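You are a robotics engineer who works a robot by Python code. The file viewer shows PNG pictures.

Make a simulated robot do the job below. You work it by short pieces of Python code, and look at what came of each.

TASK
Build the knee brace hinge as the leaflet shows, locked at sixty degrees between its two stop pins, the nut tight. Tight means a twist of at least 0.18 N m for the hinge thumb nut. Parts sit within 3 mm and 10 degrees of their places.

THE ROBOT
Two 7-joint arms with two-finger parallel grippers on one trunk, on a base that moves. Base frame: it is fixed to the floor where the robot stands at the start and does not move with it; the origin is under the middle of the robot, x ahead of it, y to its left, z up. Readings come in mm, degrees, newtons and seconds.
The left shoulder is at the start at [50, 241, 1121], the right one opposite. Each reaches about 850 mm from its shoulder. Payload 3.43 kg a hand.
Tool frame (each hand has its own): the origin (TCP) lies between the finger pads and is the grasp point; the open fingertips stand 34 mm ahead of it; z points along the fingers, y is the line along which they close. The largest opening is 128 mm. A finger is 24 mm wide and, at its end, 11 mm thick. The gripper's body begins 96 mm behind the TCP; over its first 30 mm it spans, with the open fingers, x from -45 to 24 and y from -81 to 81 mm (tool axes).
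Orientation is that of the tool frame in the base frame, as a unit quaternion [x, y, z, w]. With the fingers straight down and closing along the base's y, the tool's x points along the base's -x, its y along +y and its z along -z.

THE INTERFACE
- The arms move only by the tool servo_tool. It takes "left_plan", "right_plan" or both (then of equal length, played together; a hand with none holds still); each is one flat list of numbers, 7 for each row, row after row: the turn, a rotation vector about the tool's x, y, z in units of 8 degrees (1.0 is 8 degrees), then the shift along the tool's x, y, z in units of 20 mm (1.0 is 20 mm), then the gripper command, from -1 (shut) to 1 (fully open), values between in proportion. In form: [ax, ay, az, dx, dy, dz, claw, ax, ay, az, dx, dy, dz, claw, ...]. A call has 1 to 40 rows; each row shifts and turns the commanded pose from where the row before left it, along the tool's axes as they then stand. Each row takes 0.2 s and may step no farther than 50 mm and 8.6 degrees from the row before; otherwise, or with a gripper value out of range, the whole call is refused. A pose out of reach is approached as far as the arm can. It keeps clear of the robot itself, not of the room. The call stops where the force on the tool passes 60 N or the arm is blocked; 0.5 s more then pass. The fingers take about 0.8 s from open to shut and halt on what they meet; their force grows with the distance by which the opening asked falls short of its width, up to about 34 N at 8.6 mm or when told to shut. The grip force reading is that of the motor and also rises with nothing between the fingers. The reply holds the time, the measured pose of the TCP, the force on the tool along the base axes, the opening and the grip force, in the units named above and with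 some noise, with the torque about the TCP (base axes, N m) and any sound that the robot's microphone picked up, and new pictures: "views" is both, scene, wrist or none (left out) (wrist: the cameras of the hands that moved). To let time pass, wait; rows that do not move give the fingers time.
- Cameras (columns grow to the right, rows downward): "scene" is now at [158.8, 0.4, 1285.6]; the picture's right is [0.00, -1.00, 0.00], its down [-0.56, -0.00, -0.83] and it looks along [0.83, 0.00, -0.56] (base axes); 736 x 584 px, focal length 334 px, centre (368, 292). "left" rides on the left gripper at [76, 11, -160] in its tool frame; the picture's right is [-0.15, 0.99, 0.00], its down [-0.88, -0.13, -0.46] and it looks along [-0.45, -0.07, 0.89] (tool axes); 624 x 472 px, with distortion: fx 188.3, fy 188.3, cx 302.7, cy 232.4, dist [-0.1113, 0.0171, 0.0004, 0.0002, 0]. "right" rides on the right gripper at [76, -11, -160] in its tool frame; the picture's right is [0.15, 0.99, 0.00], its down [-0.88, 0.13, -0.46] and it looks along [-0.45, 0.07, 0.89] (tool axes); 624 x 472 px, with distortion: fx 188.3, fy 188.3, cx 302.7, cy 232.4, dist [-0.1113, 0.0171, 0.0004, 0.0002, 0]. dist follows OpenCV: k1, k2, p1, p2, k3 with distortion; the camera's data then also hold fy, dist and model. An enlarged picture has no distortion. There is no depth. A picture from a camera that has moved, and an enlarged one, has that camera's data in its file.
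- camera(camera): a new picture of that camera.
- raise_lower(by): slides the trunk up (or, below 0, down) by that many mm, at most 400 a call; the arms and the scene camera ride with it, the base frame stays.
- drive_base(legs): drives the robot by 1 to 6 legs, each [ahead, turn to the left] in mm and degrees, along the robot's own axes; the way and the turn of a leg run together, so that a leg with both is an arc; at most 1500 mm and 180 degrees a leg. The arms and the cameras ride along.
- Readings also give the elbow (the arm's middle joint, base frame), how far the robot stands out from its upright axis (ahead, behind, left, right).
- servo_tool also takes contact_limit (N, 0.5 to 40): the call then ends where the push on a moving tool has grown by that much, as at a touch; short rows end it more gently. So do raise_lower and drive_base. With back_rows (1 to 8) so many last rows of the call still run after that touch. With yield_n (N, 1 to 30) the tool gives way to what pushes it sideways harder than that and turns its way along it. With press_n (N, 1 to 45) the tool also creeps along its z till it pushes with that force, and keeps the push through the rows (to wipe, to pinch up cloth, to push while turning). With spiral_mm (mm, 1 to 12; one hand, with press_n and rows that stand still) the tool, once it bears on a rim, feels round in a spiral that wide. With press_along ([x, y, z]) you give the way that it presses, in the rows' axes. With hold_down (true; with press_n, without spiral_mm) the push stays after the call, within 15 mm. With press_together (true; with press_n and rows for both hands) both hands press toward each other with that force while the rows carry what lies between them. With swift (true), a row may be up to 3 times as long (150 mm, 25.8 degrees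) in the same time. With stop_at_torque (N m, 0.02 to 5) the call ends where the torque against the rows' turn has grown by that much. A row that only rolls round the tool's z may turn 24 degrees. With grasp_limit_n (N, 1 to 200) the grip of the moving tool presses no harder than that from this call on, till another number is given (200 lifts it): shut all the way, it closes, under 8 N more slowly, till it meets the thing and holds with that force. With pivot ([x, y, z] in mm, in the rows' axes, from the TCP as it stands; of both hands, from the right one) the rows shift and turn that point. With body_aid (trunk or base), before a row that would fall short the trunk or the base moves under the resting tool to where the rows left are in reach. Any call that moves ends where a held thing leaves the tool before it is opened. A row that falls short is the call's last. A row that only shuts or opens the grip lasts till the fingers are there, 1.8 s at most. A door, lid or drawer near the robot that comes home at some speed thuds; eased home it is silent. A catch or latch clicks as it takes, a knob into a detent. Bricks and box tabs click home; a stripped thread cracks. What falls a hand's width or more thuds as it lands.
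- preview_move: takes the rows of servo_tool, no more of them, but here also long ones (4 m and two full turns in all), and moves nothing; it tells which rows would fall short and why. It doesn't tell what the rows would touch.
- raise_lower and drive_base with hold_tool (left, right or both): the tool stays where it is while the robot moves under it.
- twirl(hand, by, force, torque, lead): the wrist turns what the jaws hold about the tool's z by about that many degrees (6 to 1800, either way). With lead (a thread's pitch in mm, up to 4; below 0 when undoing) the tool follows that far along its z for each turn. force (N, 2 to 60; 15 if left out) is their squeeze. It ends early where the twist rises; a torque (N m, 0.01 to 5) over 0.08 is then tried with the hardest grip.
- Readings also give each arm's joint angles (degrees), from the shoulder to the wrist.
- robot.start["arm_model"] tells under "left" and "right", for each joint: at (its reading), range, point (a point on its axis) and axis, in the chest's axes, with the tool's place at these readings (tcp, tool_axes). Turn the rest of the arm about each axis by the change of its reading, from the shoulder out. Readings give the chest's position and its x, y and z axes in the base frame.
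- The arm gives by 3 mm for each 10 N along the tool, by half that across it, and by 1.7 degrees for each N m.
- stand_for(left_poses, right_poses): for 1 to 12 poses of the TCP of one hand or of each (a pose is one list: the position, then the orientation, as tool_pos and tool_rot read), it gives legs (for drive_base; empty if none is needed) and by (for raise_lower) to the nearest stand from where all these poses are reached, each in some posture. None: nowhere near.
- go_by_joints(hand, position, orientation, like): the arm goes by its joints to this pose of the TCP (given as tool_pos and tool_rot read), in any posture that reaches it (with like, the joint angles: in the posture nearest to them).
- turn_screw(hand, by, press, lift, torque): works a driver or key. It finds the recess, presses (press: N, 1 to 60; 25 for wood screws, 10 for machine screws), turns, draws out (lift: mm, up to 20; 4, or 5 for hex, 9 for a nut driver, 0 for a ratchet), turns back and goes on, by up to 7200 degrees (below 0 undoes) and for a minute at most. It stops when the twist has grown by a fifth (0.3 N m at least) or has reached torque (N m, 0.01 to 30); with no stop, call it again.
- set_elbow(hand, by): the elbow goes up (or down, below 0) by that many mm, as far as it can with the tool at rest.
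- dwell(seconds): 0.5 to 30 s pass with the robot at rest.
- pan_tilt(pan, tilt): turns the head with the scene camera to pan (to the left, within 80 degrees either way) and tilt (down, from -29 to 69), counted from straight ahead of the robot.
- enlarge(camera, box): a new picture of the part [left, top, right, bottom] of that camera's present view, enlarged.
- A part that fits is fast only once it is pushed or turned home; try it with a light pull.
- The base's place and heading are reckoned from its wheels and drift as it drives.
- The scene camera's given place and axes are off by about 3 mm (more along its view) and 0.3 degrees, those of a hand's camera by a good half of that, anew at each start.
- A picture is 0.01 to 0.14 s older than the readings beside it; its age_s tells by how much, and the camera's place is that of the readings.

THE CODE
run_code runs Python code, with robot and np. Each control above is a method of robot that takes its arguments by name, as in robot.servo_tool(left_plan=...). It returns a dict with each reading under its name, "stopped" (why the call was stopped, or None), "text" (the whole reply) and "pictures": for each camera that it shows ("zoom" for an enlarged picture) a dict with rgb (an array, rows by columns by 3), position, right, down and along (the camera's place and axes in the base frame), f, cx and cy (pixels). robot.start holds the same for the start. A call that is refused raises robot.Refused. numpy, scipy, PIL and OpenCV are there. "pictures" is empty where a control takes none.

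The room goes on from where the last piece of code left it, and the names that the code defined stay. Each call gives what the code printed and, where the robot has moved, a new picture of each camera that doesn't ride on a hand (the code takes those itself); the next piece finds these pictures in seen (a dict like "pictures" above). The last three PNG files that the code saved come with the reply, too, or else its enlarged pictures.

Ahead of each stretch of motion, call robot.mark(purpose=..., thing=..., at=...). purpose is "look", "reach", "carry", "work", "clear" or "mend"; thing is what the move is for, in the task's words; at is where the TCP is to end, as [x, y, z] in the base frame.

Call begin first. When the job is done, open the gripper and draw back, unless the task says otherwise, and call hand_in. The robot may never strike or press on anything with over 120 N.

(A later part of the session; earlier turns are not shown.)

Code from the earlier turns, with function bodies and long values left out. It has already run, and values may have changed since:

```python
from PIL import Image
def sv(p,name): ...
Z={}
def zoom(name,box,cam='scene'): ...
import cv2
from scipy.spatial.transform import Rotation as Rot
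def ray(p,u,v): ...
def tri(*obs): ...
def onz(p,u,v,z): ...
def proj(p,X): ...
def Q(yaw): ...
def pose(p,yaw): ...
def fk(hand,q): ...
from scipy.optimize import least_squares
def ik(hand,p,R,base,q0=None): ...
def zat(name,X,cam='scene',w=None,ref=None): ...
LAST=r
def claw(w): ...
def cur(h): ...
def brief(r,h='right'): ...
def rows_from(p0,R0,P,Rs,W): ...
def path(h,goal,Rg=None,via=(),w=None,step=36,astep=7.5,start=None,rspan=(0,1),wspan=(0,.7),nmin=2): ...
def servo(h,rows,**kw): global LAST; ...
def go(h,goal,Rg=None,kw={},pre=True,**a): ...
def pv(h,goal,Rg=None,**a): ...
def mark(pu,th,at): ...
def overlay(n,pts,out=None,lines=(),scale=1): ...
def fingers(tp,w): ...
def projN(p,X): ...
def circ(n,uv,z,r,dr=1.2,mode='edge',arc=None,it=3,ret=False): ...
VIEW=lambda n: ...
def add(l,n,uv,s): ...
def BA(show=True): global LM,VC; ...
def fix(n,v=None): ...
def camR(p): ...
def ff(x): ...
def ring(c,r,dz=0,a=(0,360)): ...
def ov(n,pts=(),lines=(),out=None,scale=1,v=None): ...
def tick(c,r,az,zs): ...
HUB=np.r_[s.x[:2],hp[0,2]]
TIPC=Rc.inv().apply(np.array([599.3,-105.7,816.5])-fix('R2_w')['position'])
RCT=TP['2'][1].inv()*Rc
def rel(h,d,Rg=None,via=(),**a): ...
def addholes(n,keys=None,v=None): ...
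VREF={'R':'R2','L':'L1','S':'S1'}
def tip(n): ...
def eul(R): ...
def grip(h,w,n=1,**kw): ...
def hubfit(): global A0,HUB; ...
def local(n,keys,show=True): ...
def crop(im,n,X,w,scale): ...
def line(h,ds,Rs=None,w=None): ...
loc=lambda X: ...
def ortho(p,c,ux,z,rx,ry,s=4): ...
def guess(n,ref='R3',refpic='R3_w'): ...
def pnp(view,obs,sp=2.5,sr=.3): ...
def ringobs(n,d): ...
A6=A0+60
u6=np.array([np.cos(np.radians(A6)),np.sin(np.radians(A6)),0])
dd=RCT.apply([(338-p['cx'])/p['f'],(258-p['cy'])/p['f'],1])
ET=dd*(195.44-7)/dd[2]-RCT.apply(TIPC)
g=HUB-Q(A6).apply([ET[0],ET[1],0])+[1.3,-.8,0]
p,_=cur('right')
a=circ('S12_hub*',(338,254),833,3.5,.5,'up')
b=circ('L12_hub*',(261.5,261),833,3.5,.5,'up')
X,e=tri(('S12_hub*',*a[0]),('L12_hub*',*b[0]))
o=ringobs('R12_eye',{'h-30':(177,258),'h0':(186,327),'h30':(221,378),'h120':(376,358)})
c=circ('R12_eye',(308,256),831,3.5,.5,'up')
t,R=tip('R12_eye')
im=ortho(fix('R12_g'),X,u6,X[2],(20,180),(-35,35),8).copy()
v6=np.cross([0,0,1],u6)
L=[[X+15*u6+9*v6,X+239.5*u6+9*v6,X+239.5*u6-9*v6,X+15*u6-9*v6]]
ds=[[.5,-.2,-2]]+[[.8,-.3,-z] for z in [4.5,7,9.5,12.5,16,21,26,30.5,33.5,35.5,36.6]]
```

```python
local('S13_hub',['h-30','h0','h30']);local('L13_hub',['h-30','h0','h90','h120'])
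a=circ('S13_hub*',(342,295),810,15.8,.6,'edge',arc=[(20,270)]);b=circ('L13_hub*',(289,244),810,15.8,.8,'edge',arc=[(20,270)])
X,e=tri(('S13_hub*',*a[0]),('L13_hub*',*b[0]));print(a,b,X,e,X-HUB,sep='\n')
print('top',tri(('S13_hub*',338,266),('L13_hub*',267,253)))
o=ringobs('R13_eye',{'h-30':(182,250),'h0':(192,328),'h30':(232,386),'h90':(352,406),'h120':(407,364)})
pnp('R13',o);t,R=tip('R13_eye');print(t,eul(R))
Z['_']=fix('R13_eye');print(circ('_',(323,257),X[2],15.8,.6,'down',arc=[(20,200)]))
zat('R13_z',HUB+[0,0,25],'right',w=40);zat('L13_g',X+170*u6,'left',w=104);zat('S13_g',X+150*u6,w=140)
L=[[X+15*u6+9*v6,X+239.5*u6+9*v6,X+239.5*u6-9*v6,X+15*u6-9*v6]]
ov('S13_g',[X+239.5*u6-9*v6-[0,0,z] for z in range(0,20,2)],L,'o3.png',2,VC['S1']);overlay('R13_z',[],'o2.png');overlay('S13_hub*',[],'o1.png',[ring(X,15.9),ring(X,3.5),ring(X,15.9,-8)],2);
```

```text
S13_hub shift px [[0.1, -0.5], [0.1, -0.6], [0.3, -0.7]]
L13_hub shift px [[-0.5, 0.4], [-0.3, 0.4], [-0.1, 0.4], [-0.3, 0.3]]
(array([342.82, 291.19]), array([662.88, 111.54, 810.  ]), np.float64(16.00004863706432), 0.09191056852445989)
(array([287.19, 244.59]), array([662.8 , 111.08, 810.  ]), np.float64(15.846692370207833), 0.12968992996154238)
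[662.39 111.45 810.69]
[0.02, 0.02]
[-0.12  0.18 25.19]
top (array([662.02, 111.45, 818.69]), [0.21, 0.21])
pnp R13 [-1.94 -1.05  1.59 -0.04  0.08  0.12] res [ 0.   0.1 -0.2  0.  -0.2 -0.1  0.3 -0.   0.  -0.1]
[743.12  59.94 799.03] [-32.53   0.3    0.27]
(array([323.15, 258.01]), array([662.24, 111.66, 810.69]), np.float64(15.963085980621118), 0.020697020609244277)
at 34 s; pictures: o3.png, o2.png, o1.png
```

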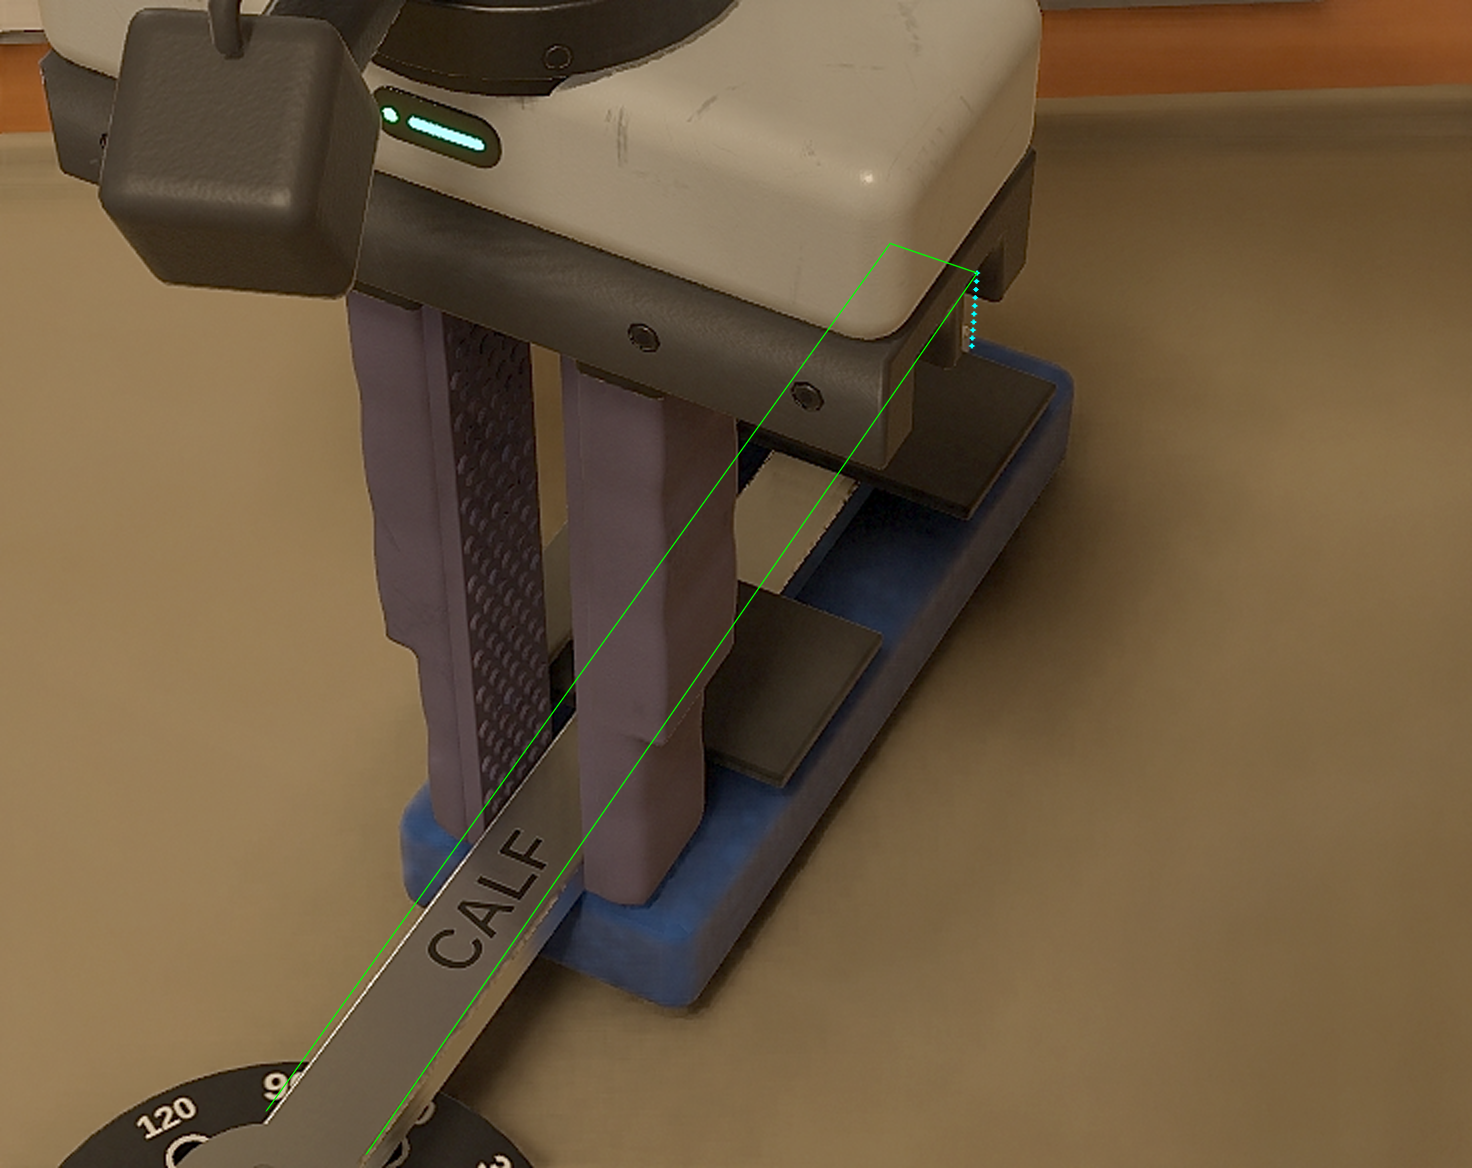

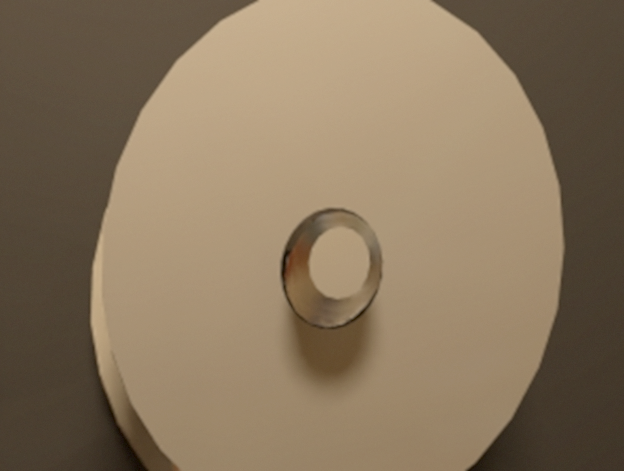

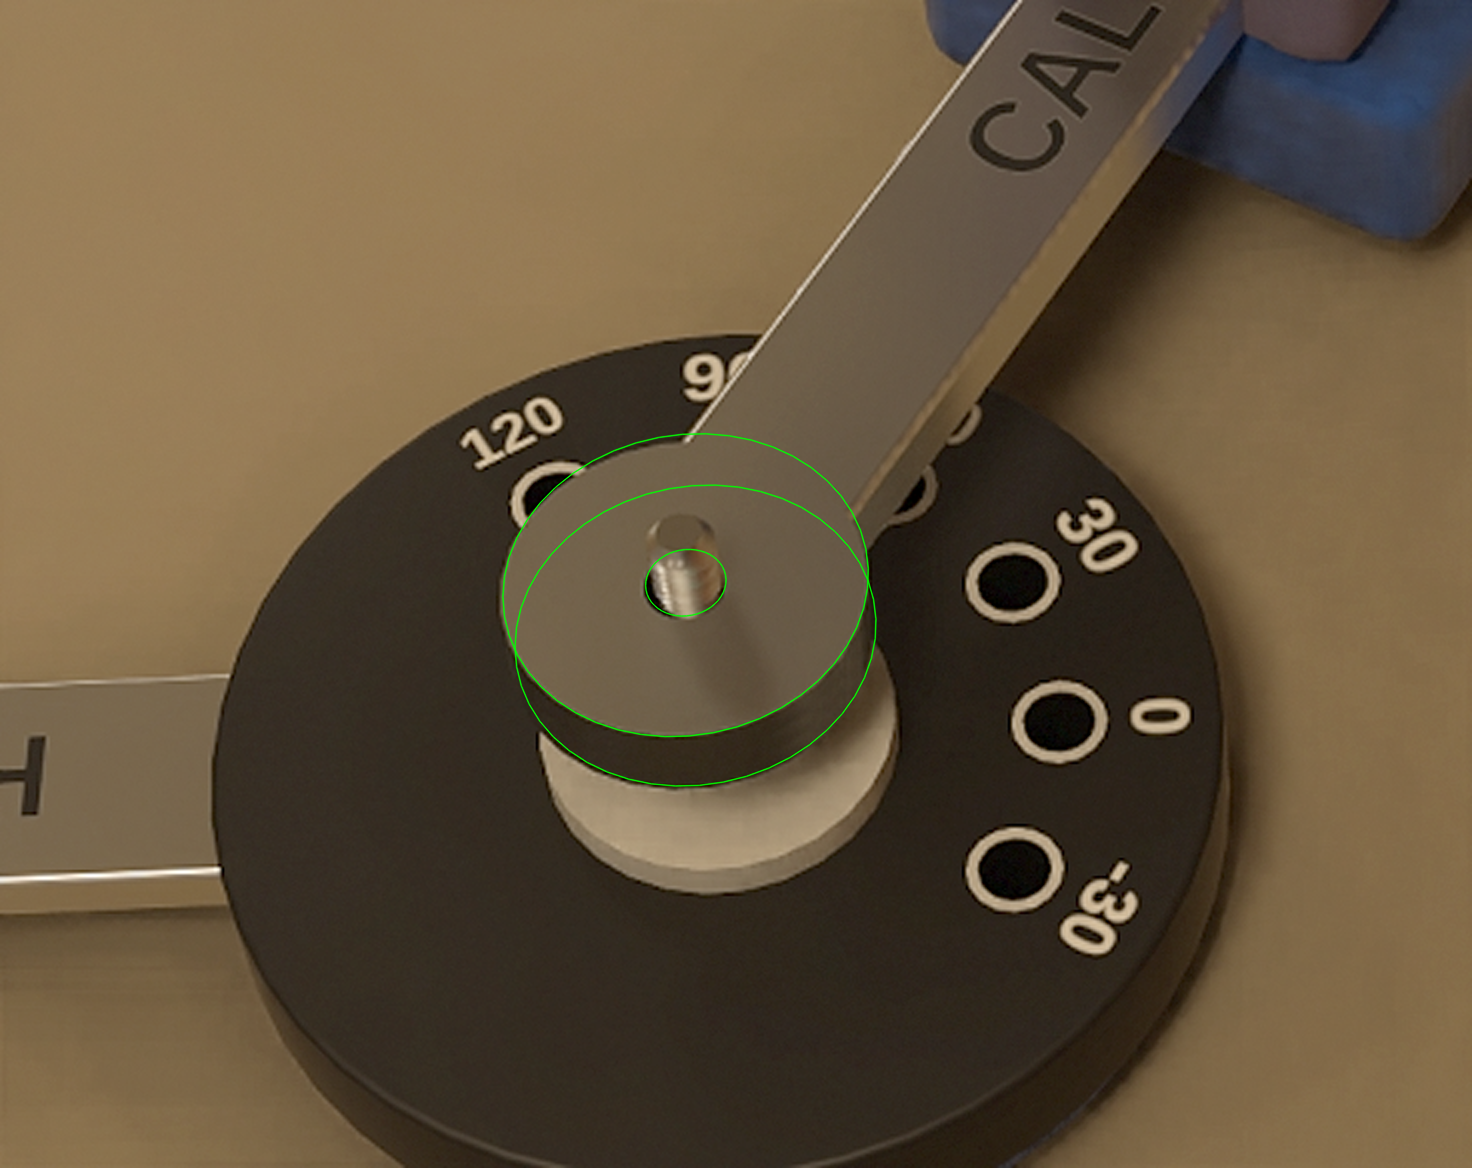

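```python
mark('carry','calf bar',cur('right')[0]+[.6,-.6,-8])
r=servo('right',line('right',[[.3,-.3,0],[.6,-.6,0]]))
def eyefit(k,z0):
    zat(f'R{k}_eye',HUB+[0,0,12],'right',w=130);zat(f'S{k}_hub',HUB+[10,0,15],w=80);zat(f'L{k}_hub',HUB+[0,0,15],'left',w=55)
    s=local(f'S{k}_hub',['h-30','h0','h30']);l=local(f'L{k}_hub',['h-30','h0','h90','h120'])
eyefit(14,809)
```

```text
right t 35.2 pos [745.9, 57.7, 832.7] yaw,ry,rx [-32.63  -0.25   0.05] F [-0.6, 1.4, -1.9] T [0.1, 0.11, -0.07] w 17.2 gf 34.2 stop None
S14_hub shift px [[1.8, -3.6], [1.7, -3.3], [1.6, -3.2]]
L14_hub shift px [[-1.6, 2.5], [-1.1, 2.6], [-0.5, 2.1], [-0.7, 1.8]]
at 35 s; pictures: scene, R14_eye.png, S14_hub.png, L14_hub.png
```

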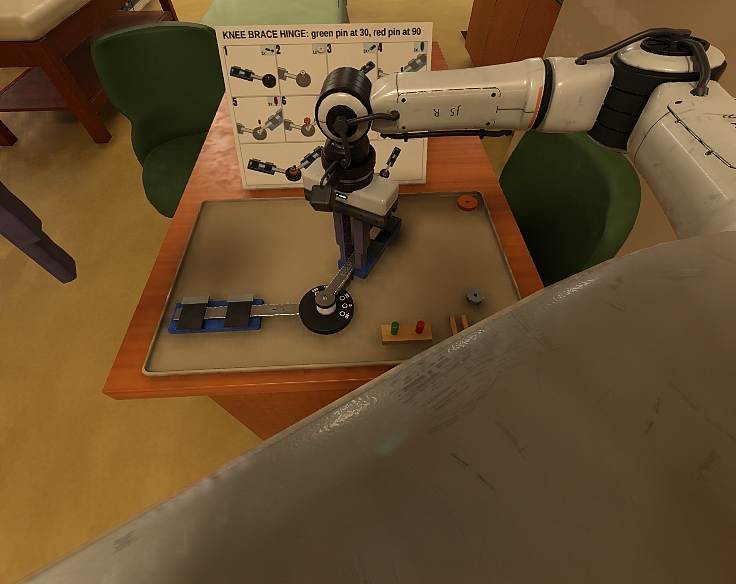

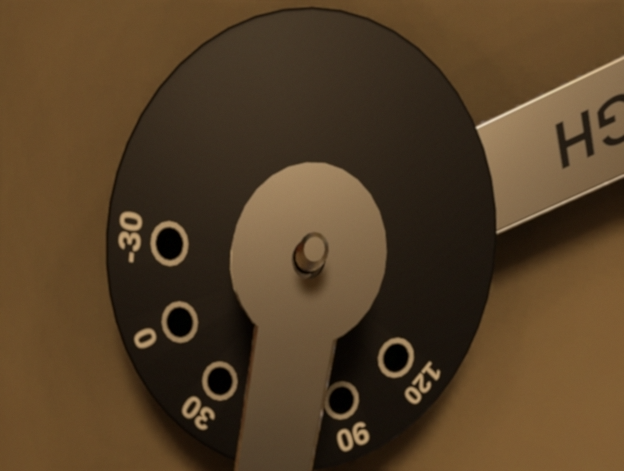

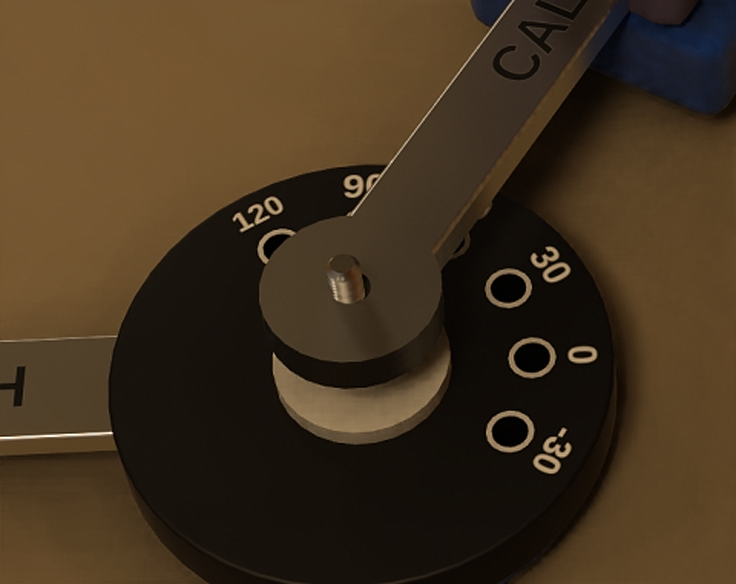

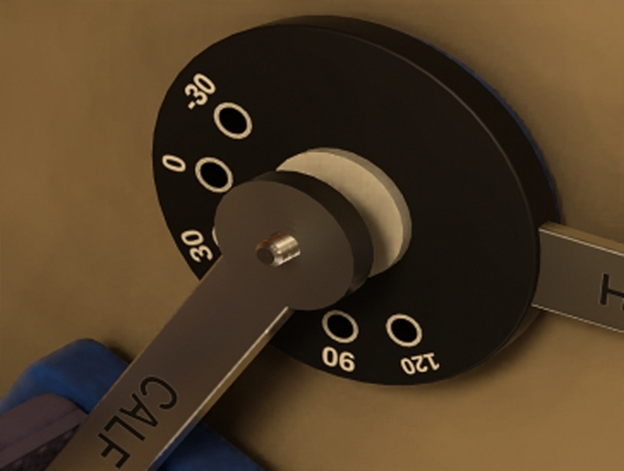

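```python
a=circ('S14_hub*',(351,288),810,15.8,.6,'edge',arc=[(20,270)]);b=circ('L14_hub*',(285,247),810,15.8,.8,'edge',arc=[(20,270)])
X,e=tri(('S14_hub*',*a[0]),('L14_hub*',*b[0]));print(X,e,X-HUB,sep='\n')
o=ringobs('R14_eye',{'h-30':(169,243),'h0':(180,322),'h30':(220,381),'h90':(341,400),'h120':(396,357)})
pnp('R14',o);t,R=tip('R14_eye');print(t,eul(R))
Z['_']=fix('R14_eye');c=circ('_',(309,255),X[2],15.8,.6,'down',arc=[(20,200)]);print(c,c[1]-HUB, onz('_',314.5,246.5,818.3)-HUB)
zat('R14_z',HUB+[0,0,25],'right',w=40);overlay('R14_z',[],'o2.png')
zat('S14_g',X+150*u6,w=140)
def barlines(X,pitch,yaw):
    R=Rot.from_euler('zy',[0,0]);u=Rot.from_euler('z',yaw,degrees=True).apply([np.cos(np.radians(pitch)),0,-np.sin(np.radians(pitch))]);v=Rot.from_euler('z',yaw,degrees=True).apply([0,1,0])
    return [[X+15*u+9*v,X+239.5*u+9*v,X+239.5*u-9*v,X+15*u-9*v]]
ov('S14_g',[],barlines(X+[.6,-.3,0],3.0,A6),'o3.png',2,VC['S1']);
```

```text
[663.34 110.46 809.96]
[0.03, 0.03]
[ 0.83 -0.82 24.46]
pnp R14 [-0.82 -0.07  0.55  0.    0.04 -0.04] res [ 0.1  0.  -0.1 -0.  -0.1 -0.1 -0.   0.1  0.1 -0. ]
[744.03  58.78 798.7 ] [-32.65   0.11   0.13]
(array([309.1 , 258.45]), array([663.22, 110.7 , 809.96]), np.float64(15.964297709397064), 0.019259764287633985) [ 0.71 -0.57 24.46] [-0.24  0.09 32.8 ]
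at 35 s; pictures: o2.png, S14_g.png, o3.png
```

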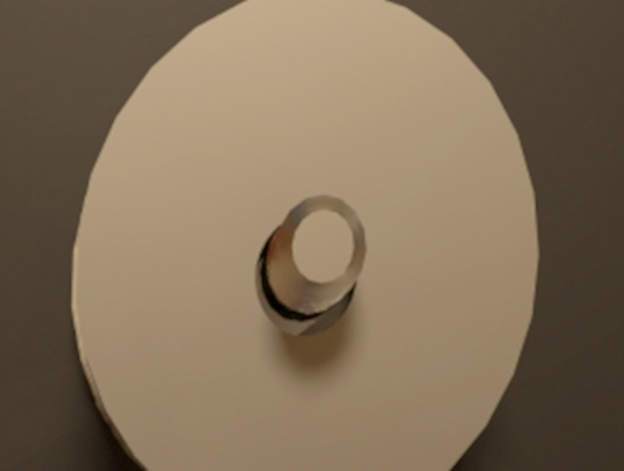

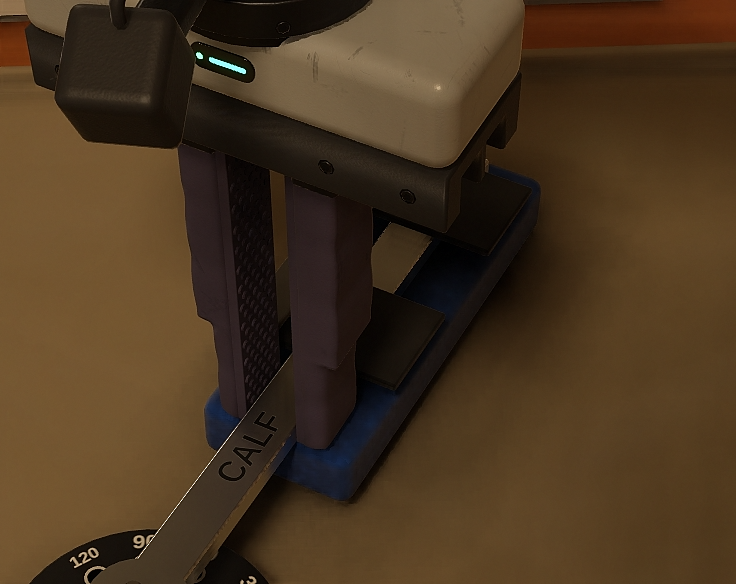

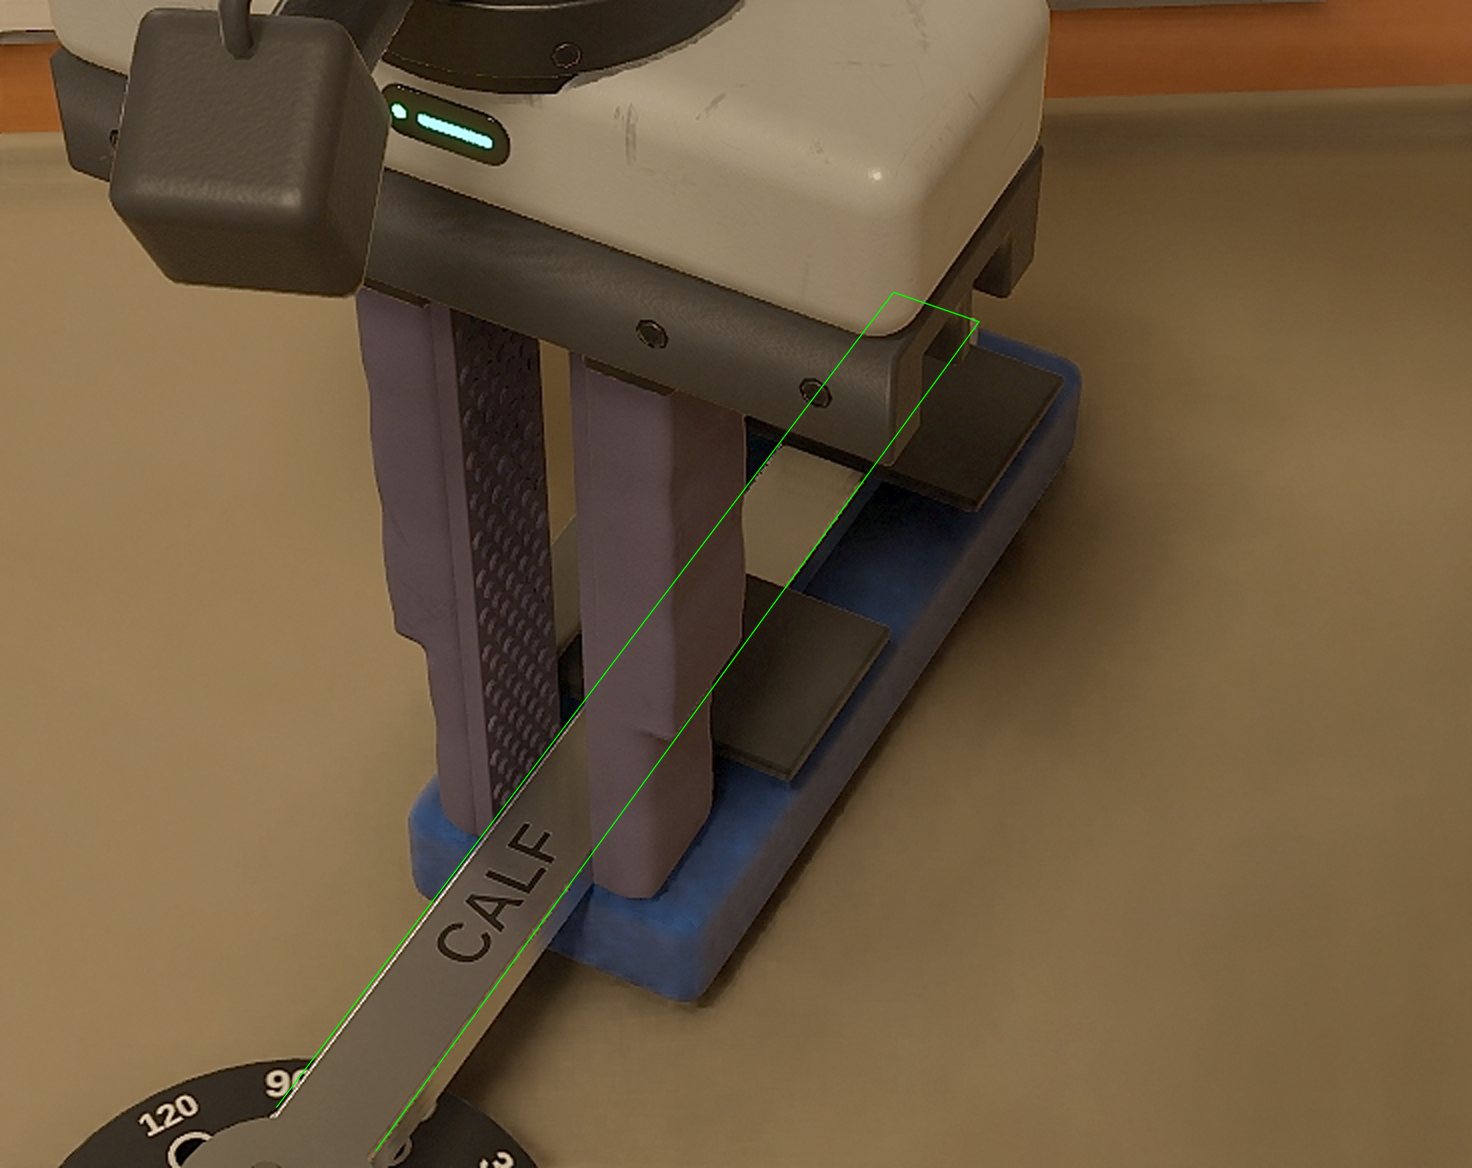

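```python
p,R=cur('right');piv=p+R.apply([96.2,0,34-3.3])
P=[];Rs=[]
for s in [.1,.28,.5,.72,.9,1.0]:
    D=Rot.from_rotvec(-v6*np.radians(3.0*s));P.append(piv+np.array([-.3,.3,0])*min(1,2*s)+[0,0,-12.8*s]+D.apply(p-piv));Rs.append(D*R)
mark('carry','calf bar',P[-1])
r=servo('right',rows_from(p,R,P,Rs,[0]*6),contact_limit=6)
eyefit(15,797)
```

```text
right t 37.2 pos [744.2, 58.9, 825.1] yaw,ry,rx [-32.33  -2.53  -1.57] F [1.2, -0.5, -1.6] T [0.09, 0.09, -0.03] w 17.2 gf 34.2 stop None
S15_hub shift px [[3.0, -4.4], [2.5, -4.3], [2.0, -4.1]]
L15_hub shift px [[-2.0, 3.5], [-1.5, 3.5], [-0.9, 2.9], [-1.0, 2.6]]
at 37 s; pictures: scene, R15_eye.png, S15_hub.png, L15_hub.png
```

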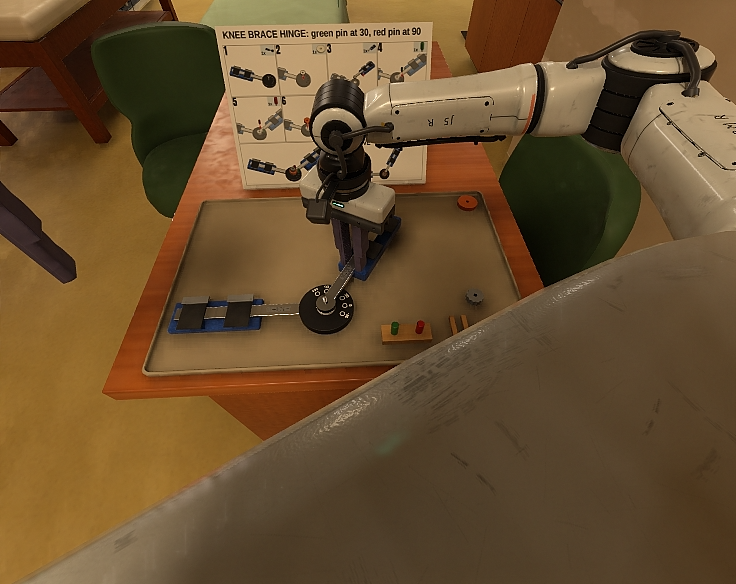

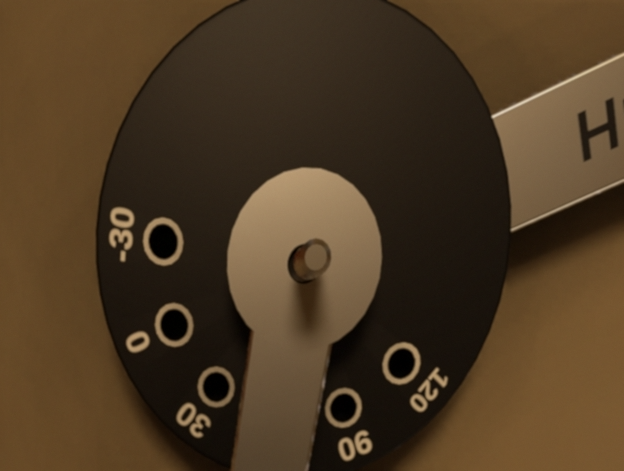

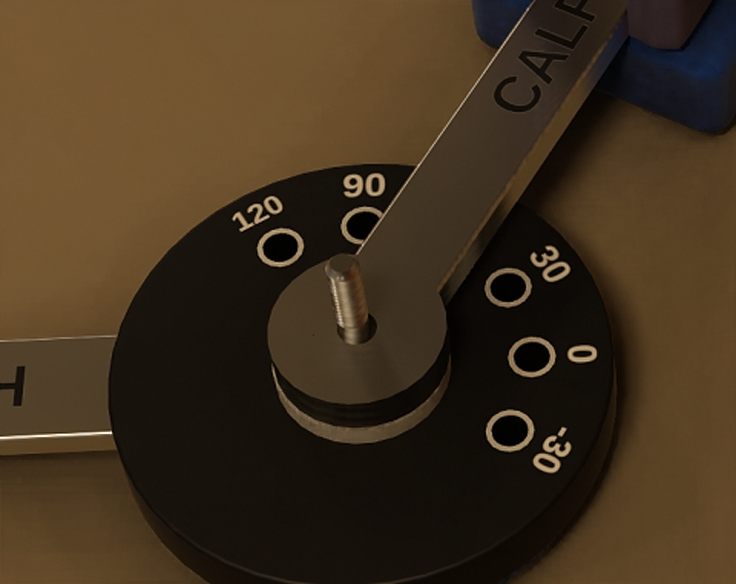

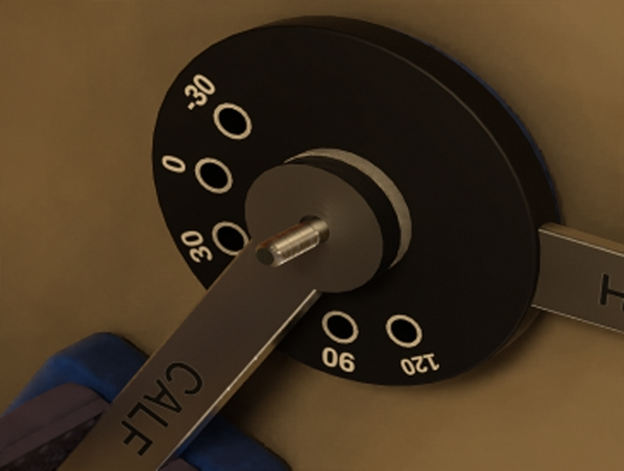

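```python
a=circ('S15_hub*',(357,328),798,15.8,.6,'edge',arc=[(20,270)]);b=circ('L15_hub*',(314,228),798,15.8,.6,'edge',arc=[(20,270)])
X,e=tri(('S15_hub*',*a[0]),('L15_hub*',*b[0]));print(X,e,X-HUB)
o=ringobs('R15_eye',{'h-30':(163,242),'h0':(174,325),'h30':(216,386),'h90':(343,407),'h120':(401,363)})
pnp('R15',o);t,R=tip('R15_eye');print(t,eul(R),np.degrees(np.arctan2(*(t-X)[[1,0]])),A6)
def hubmove(items):
    """planar motion of the hub from ring marks seen by the resting cameras"""
    A=[];B=[]
    for n,keys in items:
        p=fix(n,VC[VREF[n[0]]]);Z['_']=p
        for k in keys:
            uv,c,r_,e=circ('_',proj(p,LM[k]),LM[k][2],3.8,2.0,'ridge');uv,c,r_,e=circ('_',uv,LM[k][2],3.8,.9,'ridge',it=2)
            if abs(r_-3.77)<.2 and e<.12:A.append(LM[k]-HUB);B.append(c-HUB)
    A=np.array(A);B=np.array(B)
    s=least_squares(lambda x:(Rot.from_euler('z',x[2],degrees=True).apply(A)+[x[0],x[1],0]-B).ravel(),[0,0,0]);print('hub moved',s.x,'n',len(A),'rms',s.fun.std().round(3));return s.x
HM=hubmove([('S15_hub',['h-30','h0','h30','h120']),('L15_hub',['h-30','h0','h90','h120'])])
zat('S15_g',X+150*u6,w=140)
ov('S15_g',[],barlines(X+[HM[0],HM[1],0],0,A6+HM[2]),'o3.png',2,VC['S1']);
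```

```text
[662.32 110.7  797.86] [0.05, 0.05] [-0.18 -0.57 12.36]
pnp R15 [-1.02 -0.1   1.93  0.    0.04 -0.13] res [ 0.1 -0.1 -0.1 -0.1 -0.1 -0.  -0.   0.1  0.1  0.1]
[743.78  58.94 791.72] [-32.46  -2.32  -1.58] -32.43822752305172 -32.46159550716287
hub moved [ 0.81 -0.44  0.29] n 8 rms 0.054
at 37 s; pictures: S15_g.png, o3.png
```

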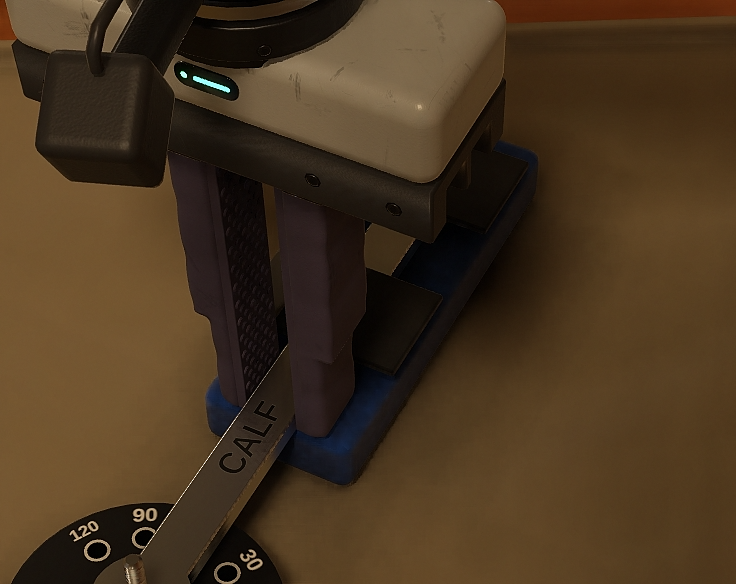

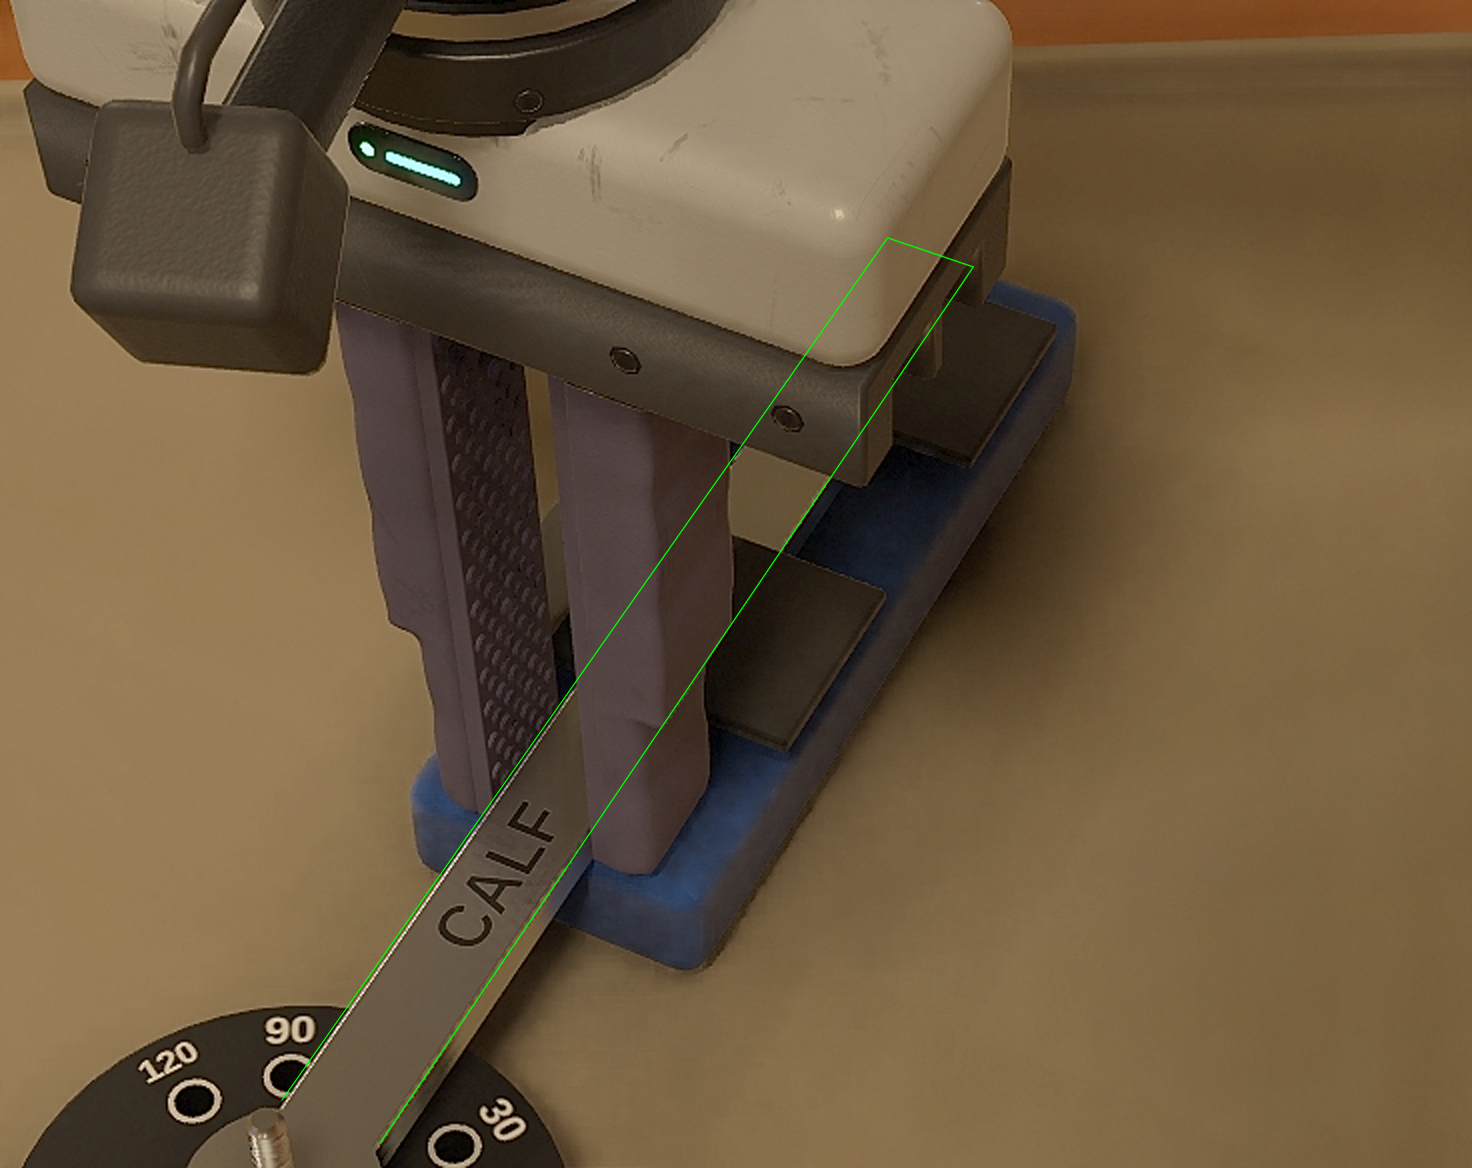

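```python
r=servo('right',line('right',[.45*v6+[0,0,-1.0]]))
mark('clear','calf bar',cur('right')[0])
r=grip('right',26)
OFF=np.array([1.0,-.7,33.2])
g=LM['green']+OFF+[0,0,10]
mark('reach','green pin',g-[0,0,19])
p,_=cur('right')
r=go('right',g,Q(-30),via=[p+[-1,.6,45],g+[0,0,25]],rspan=(.15,.9))
zat('R16_hub',HUB,'right',w=104);zat('R16_nut',LM['nut'],'right',w=104);zat('L16_p',LM['green'],'left',w=55)
zat('R16_p',LM['green']+[0,-15,0],'right',w=104);zat('S16_p',LM['green'],w=80);zat('S16_hub',HUB+[60,-30,15],w=150)
```

```text
right t 37.4 pos [744.2, 58.8, 824.8] yaw,ry,rx [-32.33  -2.53  -1.57] F [0.0, 0.3, -0.2] T [0.16, 0.22, -0.02] w 17.2 gf 34.4 stop None
right t 38.2 pos [744.1, 59.6, 823.8] yaw,ry,rx [-32.22  -2.82  -1.41] F [0.1, 0.4, 0.6] T [-0.02, 0.04, 0.02] w 26.2 gf 0.1 stop None
right t 40.3 pos [606.8, 3.8, 846.2] yaw,ry,rx [-30.38  -0.22  -0.06] F [-0.4, 0.1, 0.0] T [0.01, -0.01, 0.0] w 26.2 gf 0.1 stop None
at 40 s; pictures: scene, R16_p.png, S16_p.png, S16_hub.png
```

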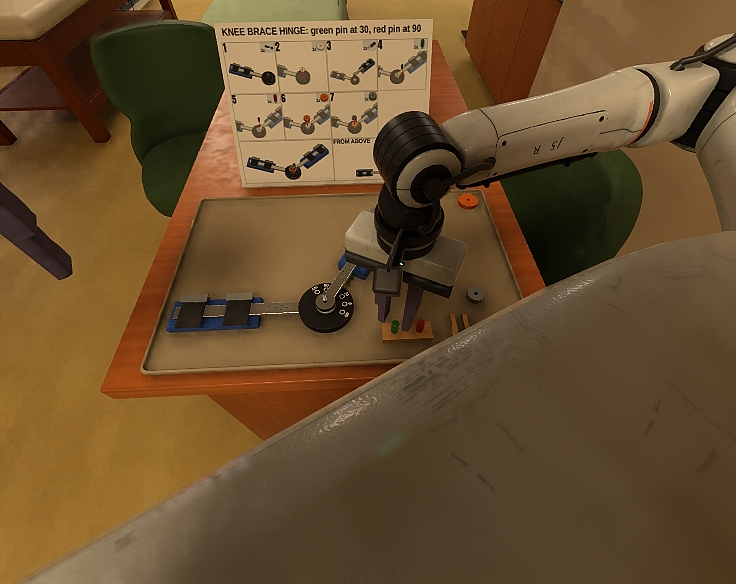

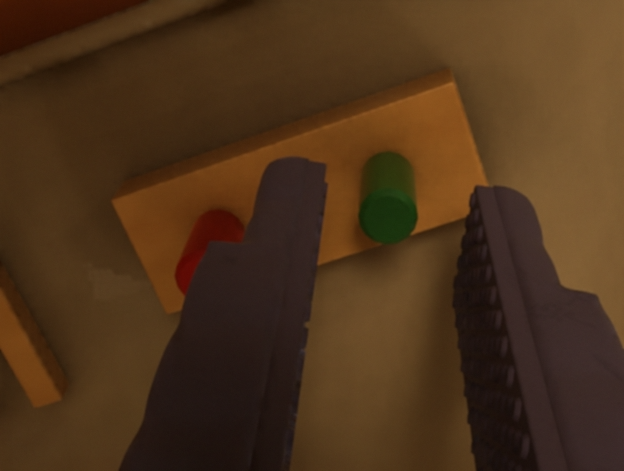

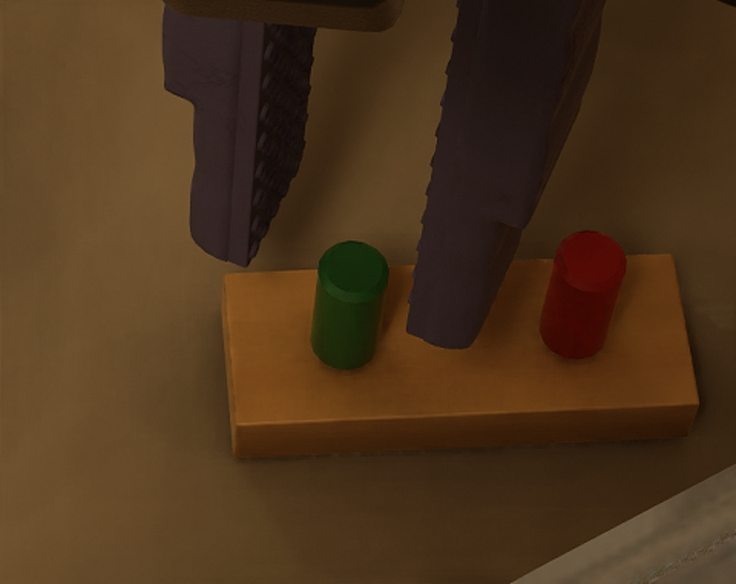

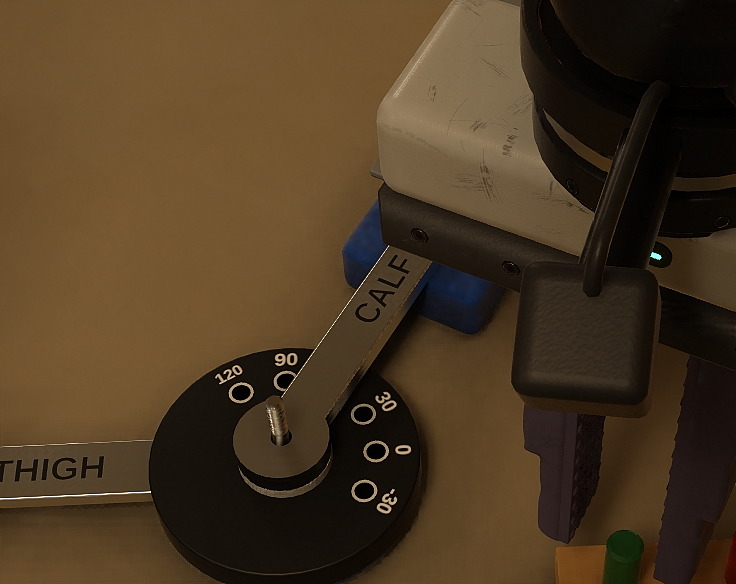

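```python
def intip(n,u,v,dz):
    p=Z[n];dd=RCT.apply([(u-p['cx'])/p['f'],(v-p['cy'])/p['f'],1]);T=RCT.apply(TIPC);return dd*(T[2]+dz)/dd[2]-T
p,R=cur('right');dz=p[2]-33.2-LM['green'][2];e=intip('R16_p',389,218.5,dz);d=R.apply(e);print(e,d,LAST['chest position'])
print(tri((fix('S16_p',VC['S1']),353,267),(fix('L16_p',VC['L1']),*proj(fix('L16_p',VC['L1']),LM['green']))))
d=np.array([d[0],d[1],-(dz+9.3)])
if np.hypot(d[0],d[1])<4:
    r=rel('right',d,via=[[d[0],d[1],-8]],step=9)
    r=grip('right',0,grasp_limit_n=200)
zat('L17_p',LM['green'],'left',w=55);zat('R17_p',LM['green'],'right',w=80);zat('S17_p',LM['green'],w=70)
```

```text
[-0.9  -0.23  9.52] [ 0.69 -0.66 -9.52] [225.6, 47.5, 1116.7]
(array([607.98,   3.86, 803.87]), [0.38, 0.38])
right t 41.3 pos [609.8, 2.7, 827.2] yaw,ry,rx [-30.38  -0.22  -0.06] F [0.2, 0.7, 0.3] T [0.01, -0.01, -0.05] w 26.2 gf 0.0 stop None
right t 42.1 pos [609.0, 3.0, 829.1] yaw,ry,rx [-30.38  -0.22  -0.06] F [0.1, -0.4, -0.1] T [-0.02, -0.01, -0.01] w 10.5 gf 34.2 stop None
at 42 s; pictures: scene, L17_p.png, R17_p.png, S17_p.png
```

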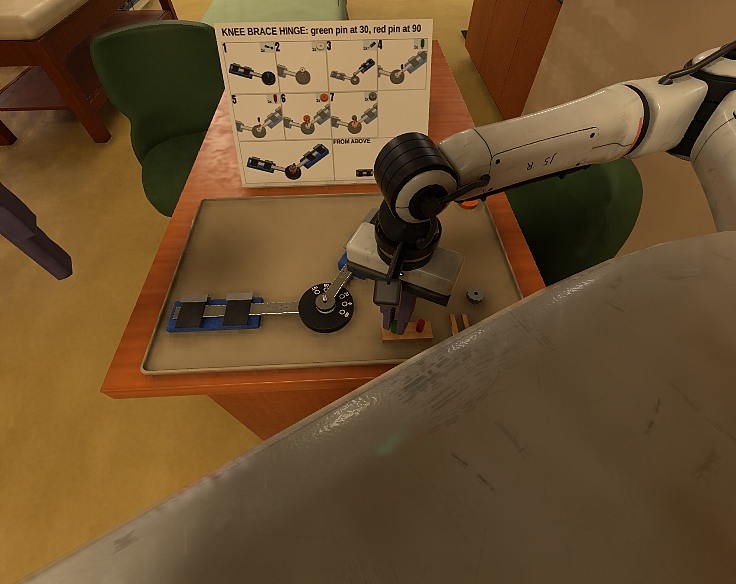

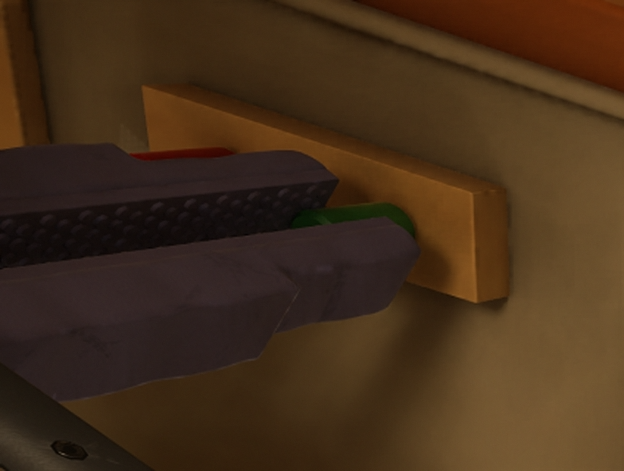

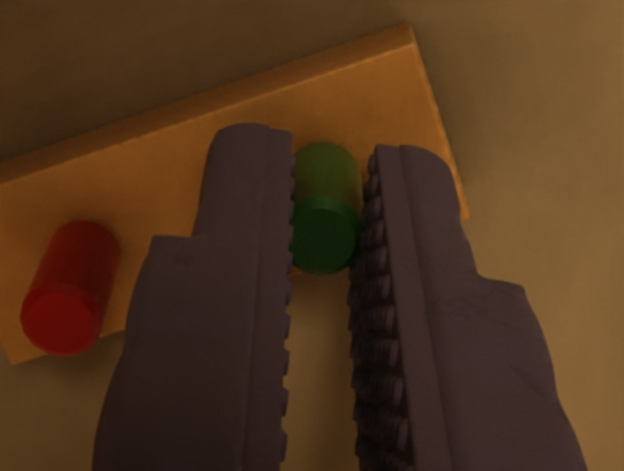

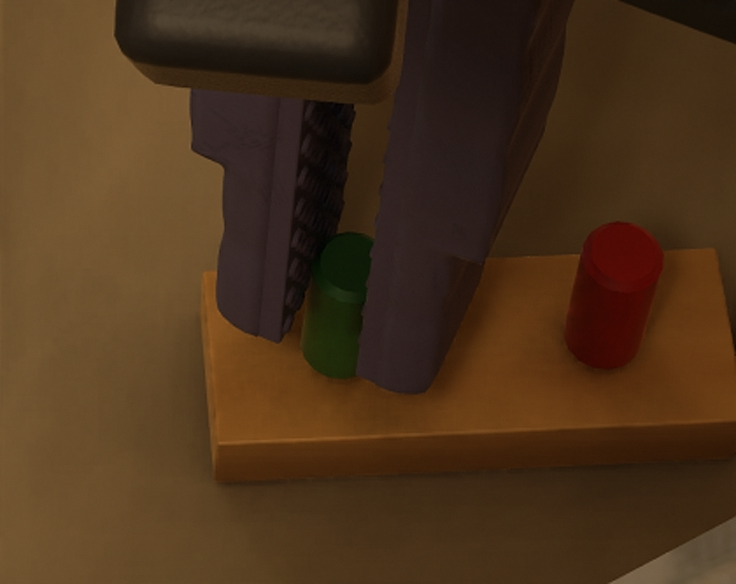

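```python
def hubpt(X,HM): return HUB+[HM[0],HM[1],0]+Rot.from_euler('z',HM[2],degrees=True).apply(np.array(X)-HUB)
d=hubpt(LM['h30'],HM)-LM['green'];d[2]=22
mark('carry','green pin',cur('right')[0]+d-[0,0,16])
r=rel('right',d,via=[[0,0,18],[0,0,38],[d[0]-4,d[1]-5,40]],step=24)
zat('R18_hub',LM['h30']+[-10,10,10],'right',w=104);zat('S18_hub',LM['h30']+[-5,10,15],w=65);zat('L18_hub',LM['h30']+[0,10,12],'left',w=50)
```

```text
right t 44.6 pos [678.0, 83.6, 848.7] yaw,ry,rx [-30.38  -0.22  -0.06] F [-0.3, 0.9, 0.2] T [-0.02, 0.02, -0.04] w 10.5 gf 33.8 stop None
at 45 s; pictures: scene, R18_hub.png, S18_hub.png, L18_hub.png
```

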